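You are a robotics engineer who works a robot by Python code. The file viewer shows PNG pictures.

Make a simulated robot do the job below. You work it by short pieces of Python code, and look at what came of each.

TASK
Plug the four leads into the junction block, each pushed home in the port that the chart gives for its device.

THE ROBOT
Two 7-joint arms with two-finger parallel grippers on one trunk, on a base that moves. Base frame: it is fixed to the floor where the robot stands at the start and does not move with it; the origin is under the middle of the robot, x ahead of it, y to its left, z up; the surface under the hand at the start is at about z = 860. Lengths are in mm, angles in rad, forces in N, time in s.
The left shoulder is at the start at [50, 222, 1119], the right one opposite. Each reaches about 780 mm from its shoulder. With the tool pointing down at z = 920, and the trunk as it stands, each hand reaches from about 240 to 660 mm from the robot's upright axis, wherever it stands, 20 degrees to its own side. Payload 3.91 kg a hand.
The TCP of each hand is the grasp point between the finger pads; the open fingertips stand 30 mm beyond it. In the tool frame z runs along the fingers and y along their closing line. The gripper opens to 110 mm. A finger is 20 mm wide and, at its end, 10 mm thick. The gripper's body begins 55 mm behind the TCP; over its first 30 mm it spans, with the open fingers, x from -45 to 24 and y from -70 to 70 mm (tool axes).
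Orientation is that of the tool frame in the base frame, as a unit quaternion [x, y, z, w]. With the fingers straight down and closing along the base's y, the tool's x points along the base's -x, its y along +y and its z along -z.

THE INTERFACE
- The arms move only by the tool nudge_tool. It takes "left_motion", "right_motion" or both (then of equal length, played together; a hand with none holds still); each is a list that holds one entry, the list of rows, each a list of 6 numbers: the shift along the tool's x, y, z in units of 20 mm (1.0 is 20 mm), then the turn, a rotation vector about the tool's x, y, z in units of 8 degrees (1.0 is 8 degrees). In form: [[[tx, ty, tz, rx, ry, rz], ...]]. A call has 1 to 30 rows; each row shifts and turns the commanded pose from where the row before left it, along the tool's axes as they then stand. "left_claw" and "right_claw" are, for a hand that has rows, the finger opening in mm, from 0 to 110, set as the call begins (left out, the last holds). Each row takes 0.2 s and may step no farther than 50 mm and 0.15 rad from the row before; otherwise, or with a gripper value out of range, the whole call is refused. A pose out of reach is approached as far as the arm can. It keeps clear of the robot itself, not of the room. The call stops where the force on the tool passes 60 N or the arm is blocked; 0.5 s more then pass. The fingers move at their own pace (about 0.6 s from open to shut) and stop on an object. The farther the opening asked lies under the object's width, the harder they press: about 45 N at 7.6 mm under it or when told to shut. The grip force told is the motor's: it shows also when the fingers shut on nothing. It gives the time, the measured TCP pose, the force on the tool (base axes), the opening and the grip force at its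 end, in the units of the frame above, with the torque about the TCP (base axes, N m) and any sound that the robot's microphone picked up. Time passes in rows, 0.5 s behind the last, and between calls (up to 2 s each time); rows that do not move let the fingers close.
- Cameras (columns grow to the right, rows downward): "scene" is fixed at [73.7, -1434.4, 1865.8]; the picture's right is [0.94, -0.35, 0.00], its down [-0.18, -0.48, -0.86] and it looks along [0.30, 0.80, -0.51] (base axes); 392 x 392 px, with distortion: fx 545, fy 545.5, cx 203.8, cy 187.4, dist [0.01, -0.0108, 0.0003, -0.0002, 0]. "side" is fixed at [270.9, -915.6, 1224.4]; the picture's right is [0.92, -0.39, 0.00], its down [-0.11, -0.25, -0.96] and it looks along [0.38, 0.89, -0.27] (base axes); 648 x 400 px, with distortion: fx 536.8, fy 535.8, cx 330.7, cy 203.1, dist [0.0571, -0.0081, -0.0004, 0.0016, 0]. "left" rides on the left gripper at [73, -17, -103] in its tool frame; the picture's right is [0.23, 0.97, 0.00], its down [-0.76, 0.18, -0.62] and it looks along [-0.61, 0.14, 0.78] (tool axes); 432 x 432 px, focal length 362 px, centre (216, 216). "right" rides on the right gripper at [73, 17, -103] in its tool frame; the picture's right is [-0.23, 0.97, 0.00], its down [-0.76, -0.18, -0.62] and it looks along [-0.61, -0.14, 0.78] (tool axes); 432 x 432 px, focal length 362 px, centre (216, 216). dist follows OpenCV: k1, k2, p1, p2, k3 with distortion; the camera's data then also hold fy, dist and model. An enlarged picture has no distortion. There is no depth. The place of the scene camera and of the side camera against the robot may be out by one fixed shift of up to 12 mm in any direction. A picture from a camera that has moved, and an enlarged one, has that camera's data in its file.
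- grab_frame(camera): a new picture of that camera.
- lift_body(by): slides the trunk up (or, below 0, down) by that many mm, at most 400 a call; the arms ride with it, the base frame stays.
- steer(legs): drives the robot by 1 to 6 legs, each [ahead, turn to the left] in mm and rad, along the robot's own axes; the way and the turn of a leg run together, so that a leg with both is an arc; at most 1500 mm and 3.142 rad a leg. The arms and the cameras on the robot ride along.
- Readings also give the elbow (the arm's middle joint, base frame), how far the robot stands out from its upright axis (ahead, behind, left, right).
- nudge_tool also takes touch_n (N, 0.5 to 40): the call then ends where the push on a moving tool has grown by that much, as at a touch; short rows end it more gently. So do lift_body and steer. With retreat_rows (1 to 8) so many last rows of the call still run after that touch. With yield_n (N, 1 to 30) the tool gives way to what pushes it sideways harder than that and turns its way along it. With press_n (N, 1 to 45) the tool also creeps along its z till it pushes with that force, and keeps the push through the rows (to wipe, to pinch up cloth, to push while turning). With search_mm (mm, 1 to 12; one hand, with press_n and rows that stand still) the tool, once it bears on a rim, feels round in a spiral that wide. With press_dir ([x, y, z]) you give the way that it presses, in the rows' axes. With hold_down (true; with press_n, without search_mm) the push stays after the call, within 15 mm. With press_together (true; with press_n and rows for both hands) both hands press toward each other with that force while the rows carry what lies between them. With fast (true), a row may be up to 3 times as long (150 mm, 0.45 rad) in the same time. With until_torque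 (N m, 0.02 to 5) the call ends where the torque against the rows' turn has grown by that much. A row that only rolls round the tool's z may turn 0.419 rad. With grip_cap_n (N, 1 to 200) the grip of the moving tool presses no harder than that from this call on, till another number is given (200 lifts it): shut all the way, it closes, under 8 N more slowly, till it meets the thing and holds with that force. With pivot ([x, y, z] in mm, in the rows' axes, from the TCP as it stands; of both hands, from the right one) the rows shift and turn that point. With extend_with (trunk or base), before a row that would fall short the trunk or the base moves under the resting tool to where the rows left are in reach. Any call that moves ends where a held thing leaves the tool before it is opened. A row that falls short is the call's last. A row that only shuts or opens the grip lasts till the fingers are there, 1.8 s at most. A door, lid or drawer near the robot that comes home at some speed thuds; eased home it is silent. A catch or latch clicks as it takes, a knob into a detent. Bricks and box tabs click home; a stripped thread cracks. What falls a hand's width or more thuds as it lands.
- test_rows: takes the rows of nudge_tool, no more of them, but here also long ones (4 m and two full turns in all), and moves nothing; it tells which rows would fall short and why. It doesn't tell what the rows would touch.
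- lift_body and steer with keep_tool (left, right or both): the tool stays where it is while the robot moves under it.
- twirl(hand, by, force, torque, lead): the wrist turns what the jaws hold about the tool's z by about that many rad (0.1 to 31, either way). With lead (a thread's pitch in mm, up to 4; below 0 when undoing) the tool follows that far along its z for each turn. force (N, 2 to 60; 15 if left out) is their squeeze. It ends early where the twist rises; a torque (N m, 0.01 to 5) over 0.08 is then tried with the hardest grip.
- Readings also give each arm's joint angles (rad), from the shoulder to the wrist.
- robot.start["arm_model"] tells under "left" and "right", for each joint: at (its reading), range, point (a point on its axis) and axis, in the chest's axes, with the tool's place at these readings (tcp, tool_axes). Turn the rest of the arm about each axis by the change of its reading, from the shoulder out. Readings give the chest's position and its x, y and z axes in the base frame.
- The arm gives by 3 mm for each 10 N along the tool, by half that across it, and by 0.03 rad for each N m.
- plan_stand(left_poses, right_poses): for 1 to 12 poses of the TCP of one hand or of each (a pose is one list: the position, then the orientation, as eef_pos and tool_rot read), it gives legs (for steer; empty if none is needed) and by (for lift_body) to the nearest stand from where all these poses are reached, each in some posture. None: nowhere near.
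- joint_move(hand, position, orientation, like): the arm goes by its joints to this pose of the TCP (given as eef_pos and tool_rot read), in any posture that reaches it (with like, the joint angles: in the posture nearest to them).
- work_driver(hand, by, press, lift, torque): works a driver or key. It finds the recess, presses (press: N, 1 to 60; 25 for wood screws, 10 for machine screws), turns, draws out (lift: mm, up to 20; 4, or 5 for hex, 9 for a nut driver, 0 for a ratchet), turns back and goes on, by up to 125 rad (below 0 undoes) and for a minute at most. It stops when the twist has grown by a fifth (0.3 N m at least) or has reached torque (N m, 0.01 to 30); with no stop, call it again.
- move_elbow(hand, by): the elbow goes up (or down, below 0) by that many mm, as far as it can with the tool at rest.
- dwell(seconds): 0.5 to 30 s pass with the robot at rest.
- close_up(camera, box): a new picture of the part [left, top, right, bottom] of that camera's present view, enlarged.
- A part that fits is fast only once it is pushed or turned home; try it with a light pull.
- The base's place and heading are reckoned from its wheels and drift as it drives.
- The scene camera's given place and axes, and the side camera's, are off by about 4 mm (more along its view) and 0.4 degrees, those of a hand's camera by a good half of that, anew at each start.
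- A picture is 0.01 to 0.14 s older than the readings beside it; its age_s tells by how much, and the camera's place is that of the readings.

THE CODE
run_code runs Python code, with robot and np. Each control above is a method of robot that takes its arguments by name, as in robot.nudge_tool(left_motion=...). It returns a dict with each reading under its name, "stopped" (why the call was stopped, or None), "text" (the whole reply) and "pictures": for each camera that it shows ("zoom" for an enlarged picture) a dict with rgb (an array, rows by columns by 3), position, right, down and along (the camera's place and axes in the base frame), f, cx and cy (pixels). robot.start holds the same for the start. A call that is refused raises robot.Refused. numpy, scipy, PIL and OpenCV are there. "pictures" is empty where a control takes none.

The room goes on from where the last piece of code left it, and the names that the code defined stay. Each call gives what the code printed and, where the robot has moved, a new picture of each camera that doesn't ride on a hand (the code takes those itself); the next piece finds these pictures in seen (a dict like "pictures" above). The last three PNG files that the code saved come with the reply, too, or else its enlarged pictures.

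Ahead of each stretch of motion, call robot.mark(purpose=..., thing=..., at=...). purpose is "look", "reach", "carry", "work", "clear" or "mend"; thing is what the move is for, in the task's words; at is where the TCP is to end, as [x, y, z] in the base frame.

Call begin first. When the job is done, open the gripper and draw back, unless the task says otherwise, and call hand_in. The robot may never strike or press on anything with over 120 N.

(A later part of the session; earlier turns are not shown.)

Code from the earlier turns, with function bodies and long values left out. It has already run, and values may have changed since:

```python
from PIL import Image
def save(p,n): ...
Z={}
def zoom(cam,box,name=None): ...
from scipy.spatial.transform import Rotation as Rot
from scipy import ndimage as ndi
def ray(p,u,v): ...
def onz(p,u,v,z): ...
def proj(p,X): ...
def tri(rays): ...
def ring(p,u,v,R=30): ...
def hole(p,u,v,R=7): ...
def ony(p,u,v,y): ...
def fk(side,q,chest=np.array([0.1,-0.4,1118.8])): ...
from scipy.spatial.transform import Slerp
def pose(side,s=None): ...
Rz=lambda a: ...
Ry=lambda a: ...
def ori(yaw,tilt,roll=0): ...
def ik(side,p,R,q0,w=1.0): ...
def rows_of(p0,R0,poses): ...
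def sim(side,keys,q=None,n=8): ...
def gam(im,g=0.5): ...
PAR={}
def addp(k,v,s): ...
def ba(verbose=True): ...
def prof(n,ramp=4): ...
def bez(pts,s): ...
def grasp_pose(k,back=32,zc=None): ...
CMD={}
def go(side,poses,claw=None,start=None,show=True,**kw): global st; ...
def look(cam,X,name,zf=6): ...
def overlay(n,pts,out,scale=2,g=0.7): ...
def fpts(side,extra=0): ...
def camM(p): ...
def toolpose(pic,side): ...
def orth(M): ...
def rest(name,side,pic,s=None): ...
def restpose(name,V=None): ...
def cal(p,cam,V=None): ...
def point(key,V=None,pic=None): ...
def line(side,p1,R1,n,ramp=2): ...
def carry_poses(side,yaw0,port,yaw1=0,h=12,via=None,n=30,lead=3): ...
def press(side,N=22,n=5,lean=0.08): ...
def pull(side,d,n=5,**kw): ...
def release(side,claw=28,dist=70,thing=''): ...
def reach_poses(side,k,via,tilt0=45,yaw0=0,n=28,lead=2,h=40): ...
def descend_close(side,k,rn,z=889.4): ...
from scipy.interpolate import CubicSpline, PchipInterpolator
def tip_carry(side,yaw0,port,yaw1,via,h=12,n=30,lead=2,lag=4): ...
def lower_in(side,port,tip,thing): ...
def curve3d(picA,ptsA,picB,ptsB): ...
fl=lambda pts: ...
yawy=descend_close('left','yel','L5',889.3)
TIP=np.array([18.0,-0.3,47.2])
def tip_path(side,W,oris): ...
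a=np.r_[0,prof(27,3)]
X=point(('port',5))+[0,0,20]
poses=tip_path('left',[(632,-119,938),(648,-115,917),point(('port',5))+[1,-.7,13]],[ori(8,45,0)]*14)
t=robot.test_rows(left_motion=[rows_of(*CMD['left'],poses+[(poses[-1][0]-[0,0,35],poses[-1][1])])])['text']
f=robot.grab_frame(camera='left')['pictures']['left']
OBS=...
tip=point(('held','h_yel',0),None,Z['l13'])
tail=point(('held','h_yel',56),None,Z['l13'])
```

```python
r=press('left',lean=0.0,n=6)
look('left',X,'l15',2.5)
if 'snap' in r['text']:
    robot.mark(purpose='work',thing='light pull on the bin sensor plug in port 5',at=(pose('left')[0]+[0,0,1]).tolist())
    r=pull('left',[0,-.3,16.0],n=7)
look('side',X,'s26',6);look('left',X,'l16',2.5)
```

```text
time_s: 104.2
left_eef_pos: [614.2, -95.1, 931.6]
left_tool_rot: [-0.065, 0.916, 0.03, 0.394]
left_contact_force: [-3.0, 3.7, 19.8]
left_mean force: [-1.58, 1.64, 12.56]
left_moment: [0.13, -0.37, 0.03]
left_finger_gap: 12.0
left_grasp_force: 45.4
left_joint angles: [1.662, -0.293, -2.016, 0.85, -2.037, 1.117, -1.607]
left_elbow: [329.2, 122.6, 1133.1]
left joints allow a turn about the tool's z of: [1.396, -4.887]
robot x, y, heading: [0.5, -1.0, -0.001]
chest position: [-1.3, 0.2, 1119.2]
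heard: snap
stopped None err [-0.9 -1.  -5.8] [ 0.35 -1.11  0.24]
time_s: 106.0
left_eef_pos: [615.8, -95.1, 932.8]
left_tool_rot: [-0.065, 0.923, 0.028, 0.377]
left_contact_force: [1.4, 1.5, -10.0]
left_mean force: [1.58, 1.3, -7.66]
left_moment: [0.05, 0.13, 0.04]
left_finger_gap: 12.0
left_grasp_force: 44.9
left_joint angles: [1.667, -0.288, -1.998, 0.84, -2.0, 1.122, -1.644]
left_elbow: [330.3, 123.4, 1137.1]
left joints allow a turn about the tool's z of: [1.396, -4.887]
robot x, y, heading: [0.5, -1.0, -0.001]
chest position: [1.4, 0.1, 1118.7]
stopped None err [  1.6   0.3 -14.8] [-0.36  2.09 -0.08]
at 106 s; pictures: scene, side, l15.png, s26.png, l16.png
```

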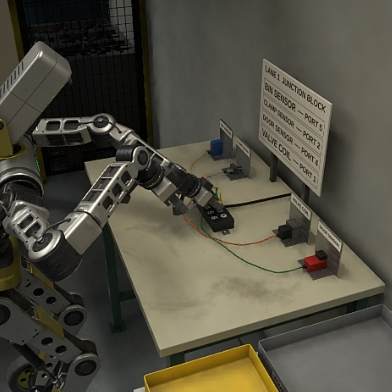

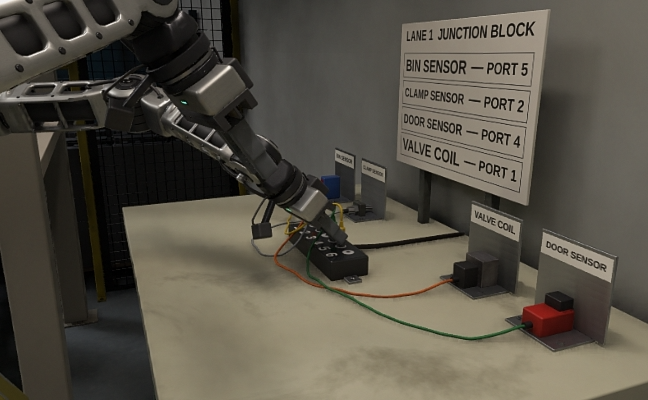

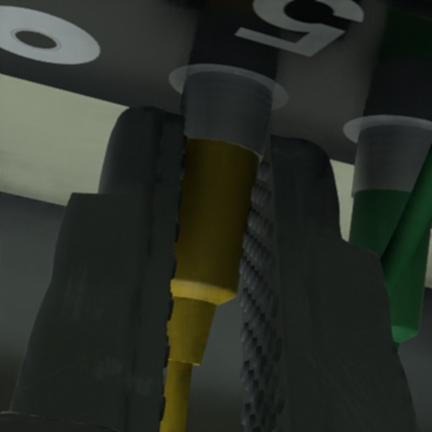

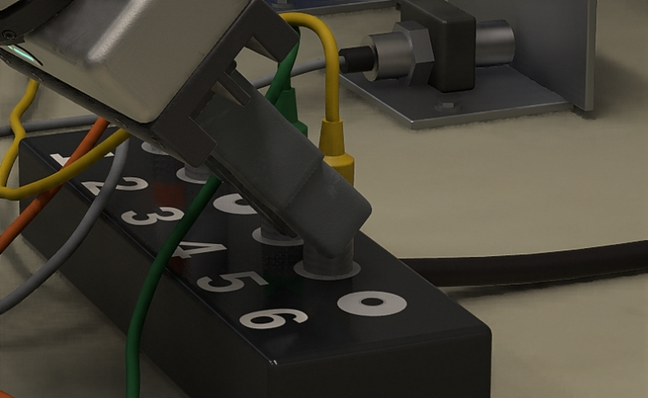

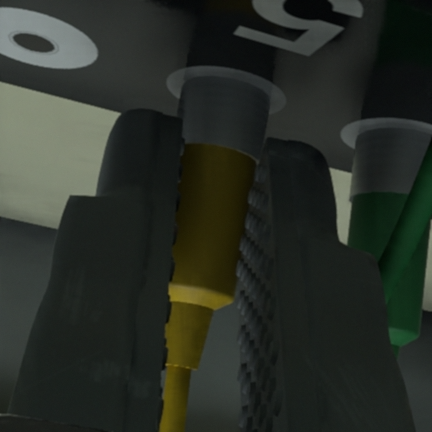

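```python
r=release('left',claw=20,dist=90,thing='plug of the bin sensor lead in port 5')
look('side',point(('port',3))+[0,0,22],'s27',6)
f=robot.grab_frame(camera='left')['pictures']['left'];Image.fromarray(gam(f['rgb'],.6)[::-1,::-1]).resize((864,864)).save('o.png')
p=look('left',point(('port',4.5))+[0,0,10],'l17',4)
```

```text
time_s: 109.2
left_eef_pos: [552.6, -103.4, 1000.7]
left_tool_rot: [-0.065, 0.922, 0.026, 0.381]
left_contact_force: [-1.0, 0.0, -0.1]
left_moment: [-0.01, -0.01, -0.01]
left_finger_gap: 19.9
left_grasp_force: 0.0
left_joint angles: [1.871, -0.202, -1.911, 1.206, -1.951, 1.306, -1.48]
left_elbow: [326.9, 145.1, 1196.8]
left joints allow a turn about the tool's z of: [1.571, -4.887]
robot x, y, heading: [0.5, -1.0, -0.001]
chest position: [-1.1, 0.6, 1118.3]
stopped None err [-0.83  0.77  3.65] [-0.18 -0.48 -0.09]
at 109 s; pictures: scene, side, s27.png, o.png, l17.png
```

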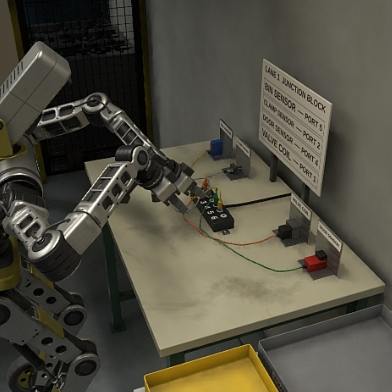

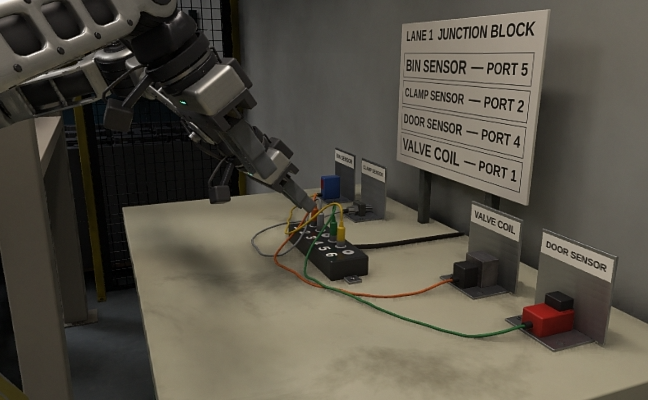

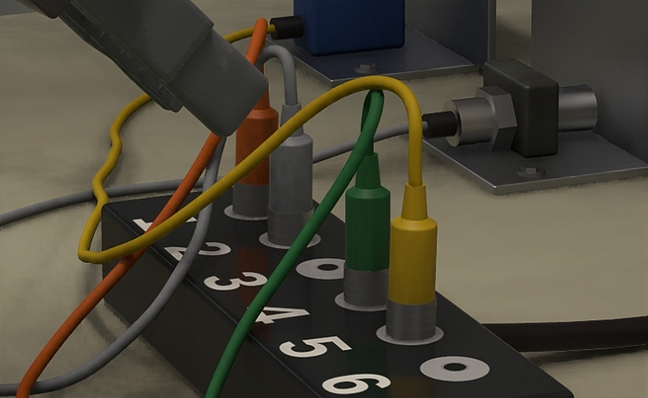

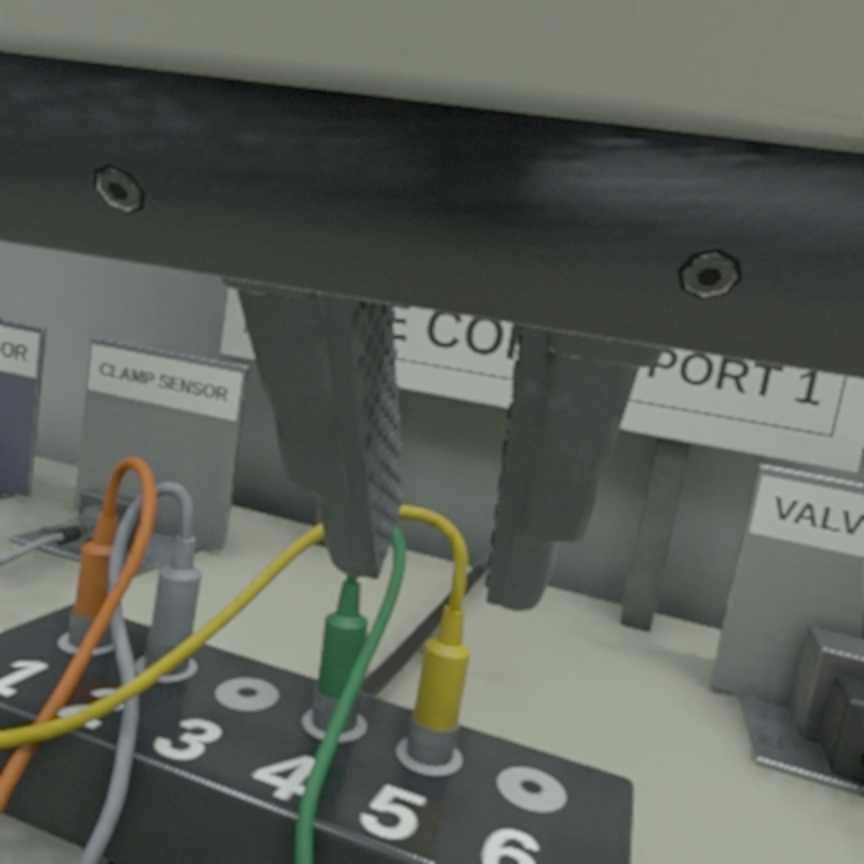

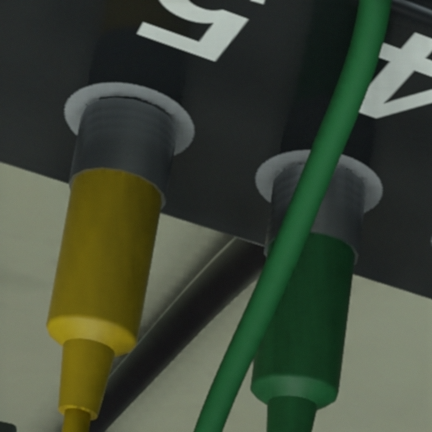

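```python
pic=cal(Z['s27'],'side');im=Z['s27']['rgb'].astype(float)
for k,nm in ((1,'orange'),(2,'grey'),(4,'green'),(5,'yellow')):
    c=point(('port',k));v=pic['position']-c;v[2]=0;v/=np.linalg.norm(v)
    if k==1: v=Rz(-15)@v
    zs=np.arange(7,16,.1);uv=proj(pic,c+v*7+np.outer(zs,[0,0,1]))
    col=np.stack([ndi.map_coordinates(ndi.uniform_filter1d(im[...,i],7,axis=1),[uv[:,1]-.5,uv[:,0]-.5],order=1) for i in range(3)],1)
    gr=np.linalg.norm(ndi.gaussian_filter1d(col,3,axis=0,order=1),axis=1);print(nm,'collar top over port',zs[gr.argmax()].round(1))
Image.fromarray(gam(Z['s27']['rgb'][160:360,210:470],.6)).resize((1040,800),Image.BICUBIC).save('o.png')
```

```text
orange collar top over port 11.0
grey collar top over port 10.2
green collar top over port 11.5
yellow collar top over port 11.0
at 109 s; pictures: o.png
```

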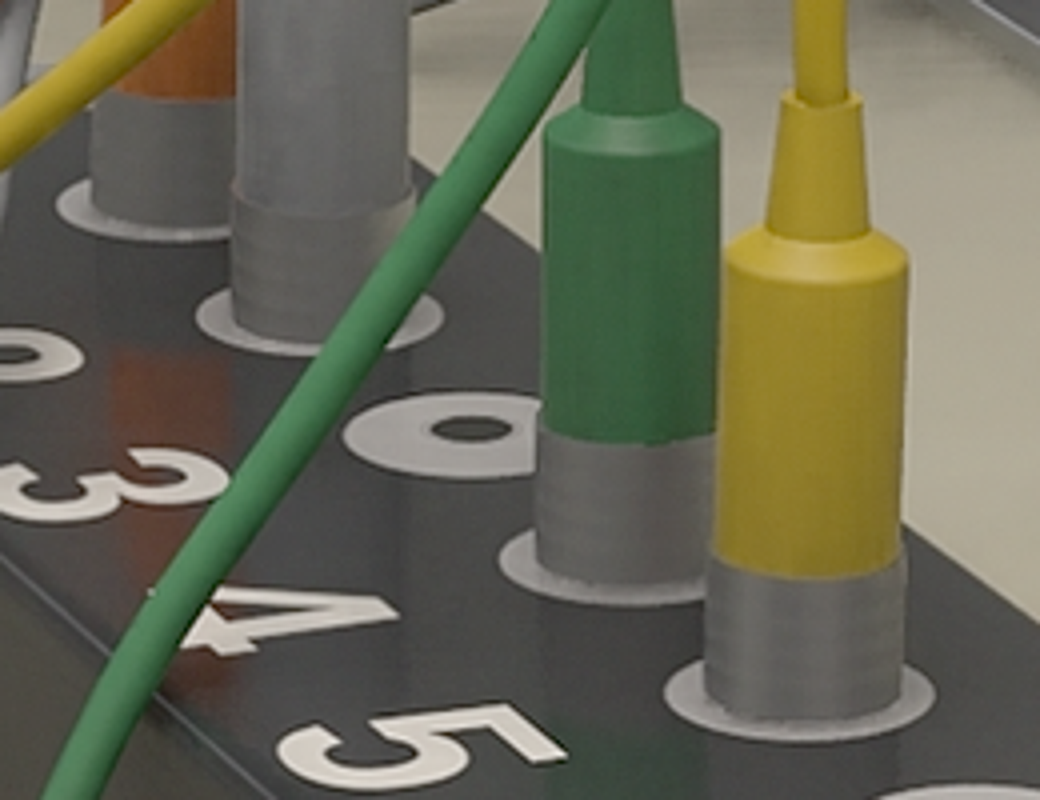

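```python
p0,R0_=pose('left');p1=np.array([440,130,1110.]);sl=Slerp([0,1],Rot.from_matrix([R0_,ori(0,35,0)]))
pl=[(bez([p0,p0+[-45,10,55],p1],s),sl(min(s,1)).as_matrix()) for s in prof(14,3)]
rows=rows_of(p0,R0_,pl)
t=robot.test_rows(left_motion=[rows])['text'];print(t);assert t.startswith('every row')
robot.mark(purpose='clear',thing='left hand away from the junction block',at=p1.tolist())
st=robot.nudge_tool(left_motion=[rows],right_motion=[[[0]*6]*len(rows)],left_claw=80,right_claw=80);print(st['text'])
look('side',point(('port',3))+[0,0,22],'s28',6);look('scene',point(('port',3))+[40,0,0],'c3',1.8)
```

```text
every row is in reach
time_s: 112.4
left_eef_pos: [438.9, 128.9, 1110.9]
left_tool_rot: [0.002, 0.954, 0.001, 0.301]
left_contact_force: [-0.2, -0.1, -0.2]
left_moment: [-0.01, 0.0, 0.0]
left_finger_gap: 80.3
left_grasp_force: 0.0
left_joint angles: [2.175, 0.724, -1.707, 2.086, -1.649, 1.454, -1.778]
left_elbow: [244.4, 405.3, 1250.5]
right_eef_pos: [420.2, -320.1, 1116.9]
right_tool_rot: [-0.085, 0.949, 0.027, 0.303]
right_contact_force: [-0.3, 1.1, 0.0]
right_moment: [0.02, 0.0, 0.01]
right_finger_gap: 80.0
right_grasp_force: 0.1
right_joint angles: [2.534, 1.374, -2.046, 2.101, -1.497, 1.363, -2.588]
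right_elbow: [102.1, -508.3, 1175.6]
left joints allow a turn about the tool's z of: [1.222, -4.712]
right joints allow a turn about the tool's z of: [5.585, -0.349]
trunk travel left (down, up): [-361.0, 122.0]
robot x, y, heading: [0.5, -1.0, -0.001]
stands out: [465.0, 293.0, 466.0, 576.0]
chest position: [-1.1, 0.7, 1118.3]
chest axes: [[1.0, 0.0, 0.0], [0.0, 1.0, -0.0001], [0.0, 0.0001, 1.0]]
at 112 s; pictures: scene, side, s28.png, c3.png
```

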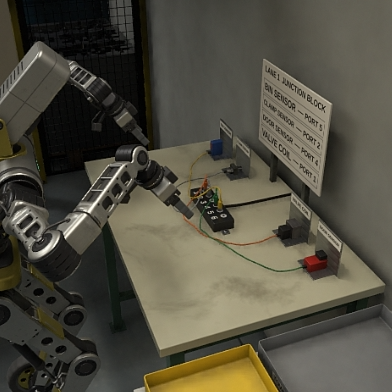

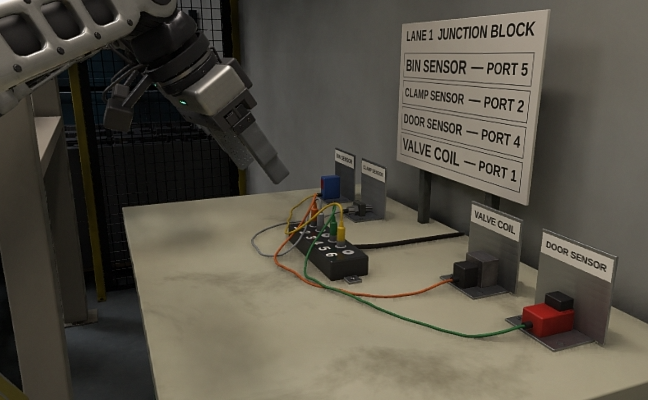

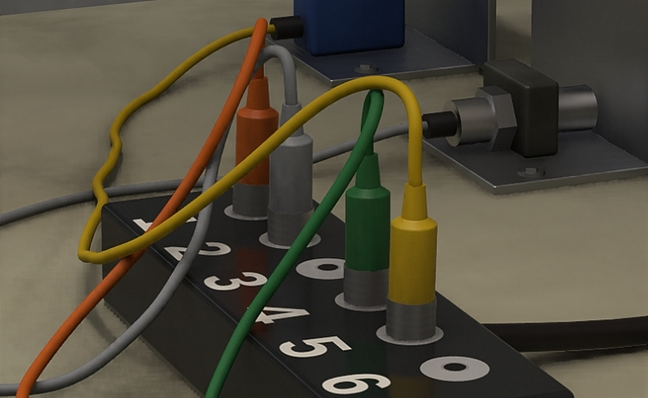

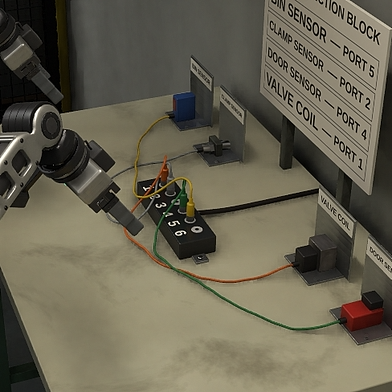

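Request:
hand_in()

```text
Handed in.
```

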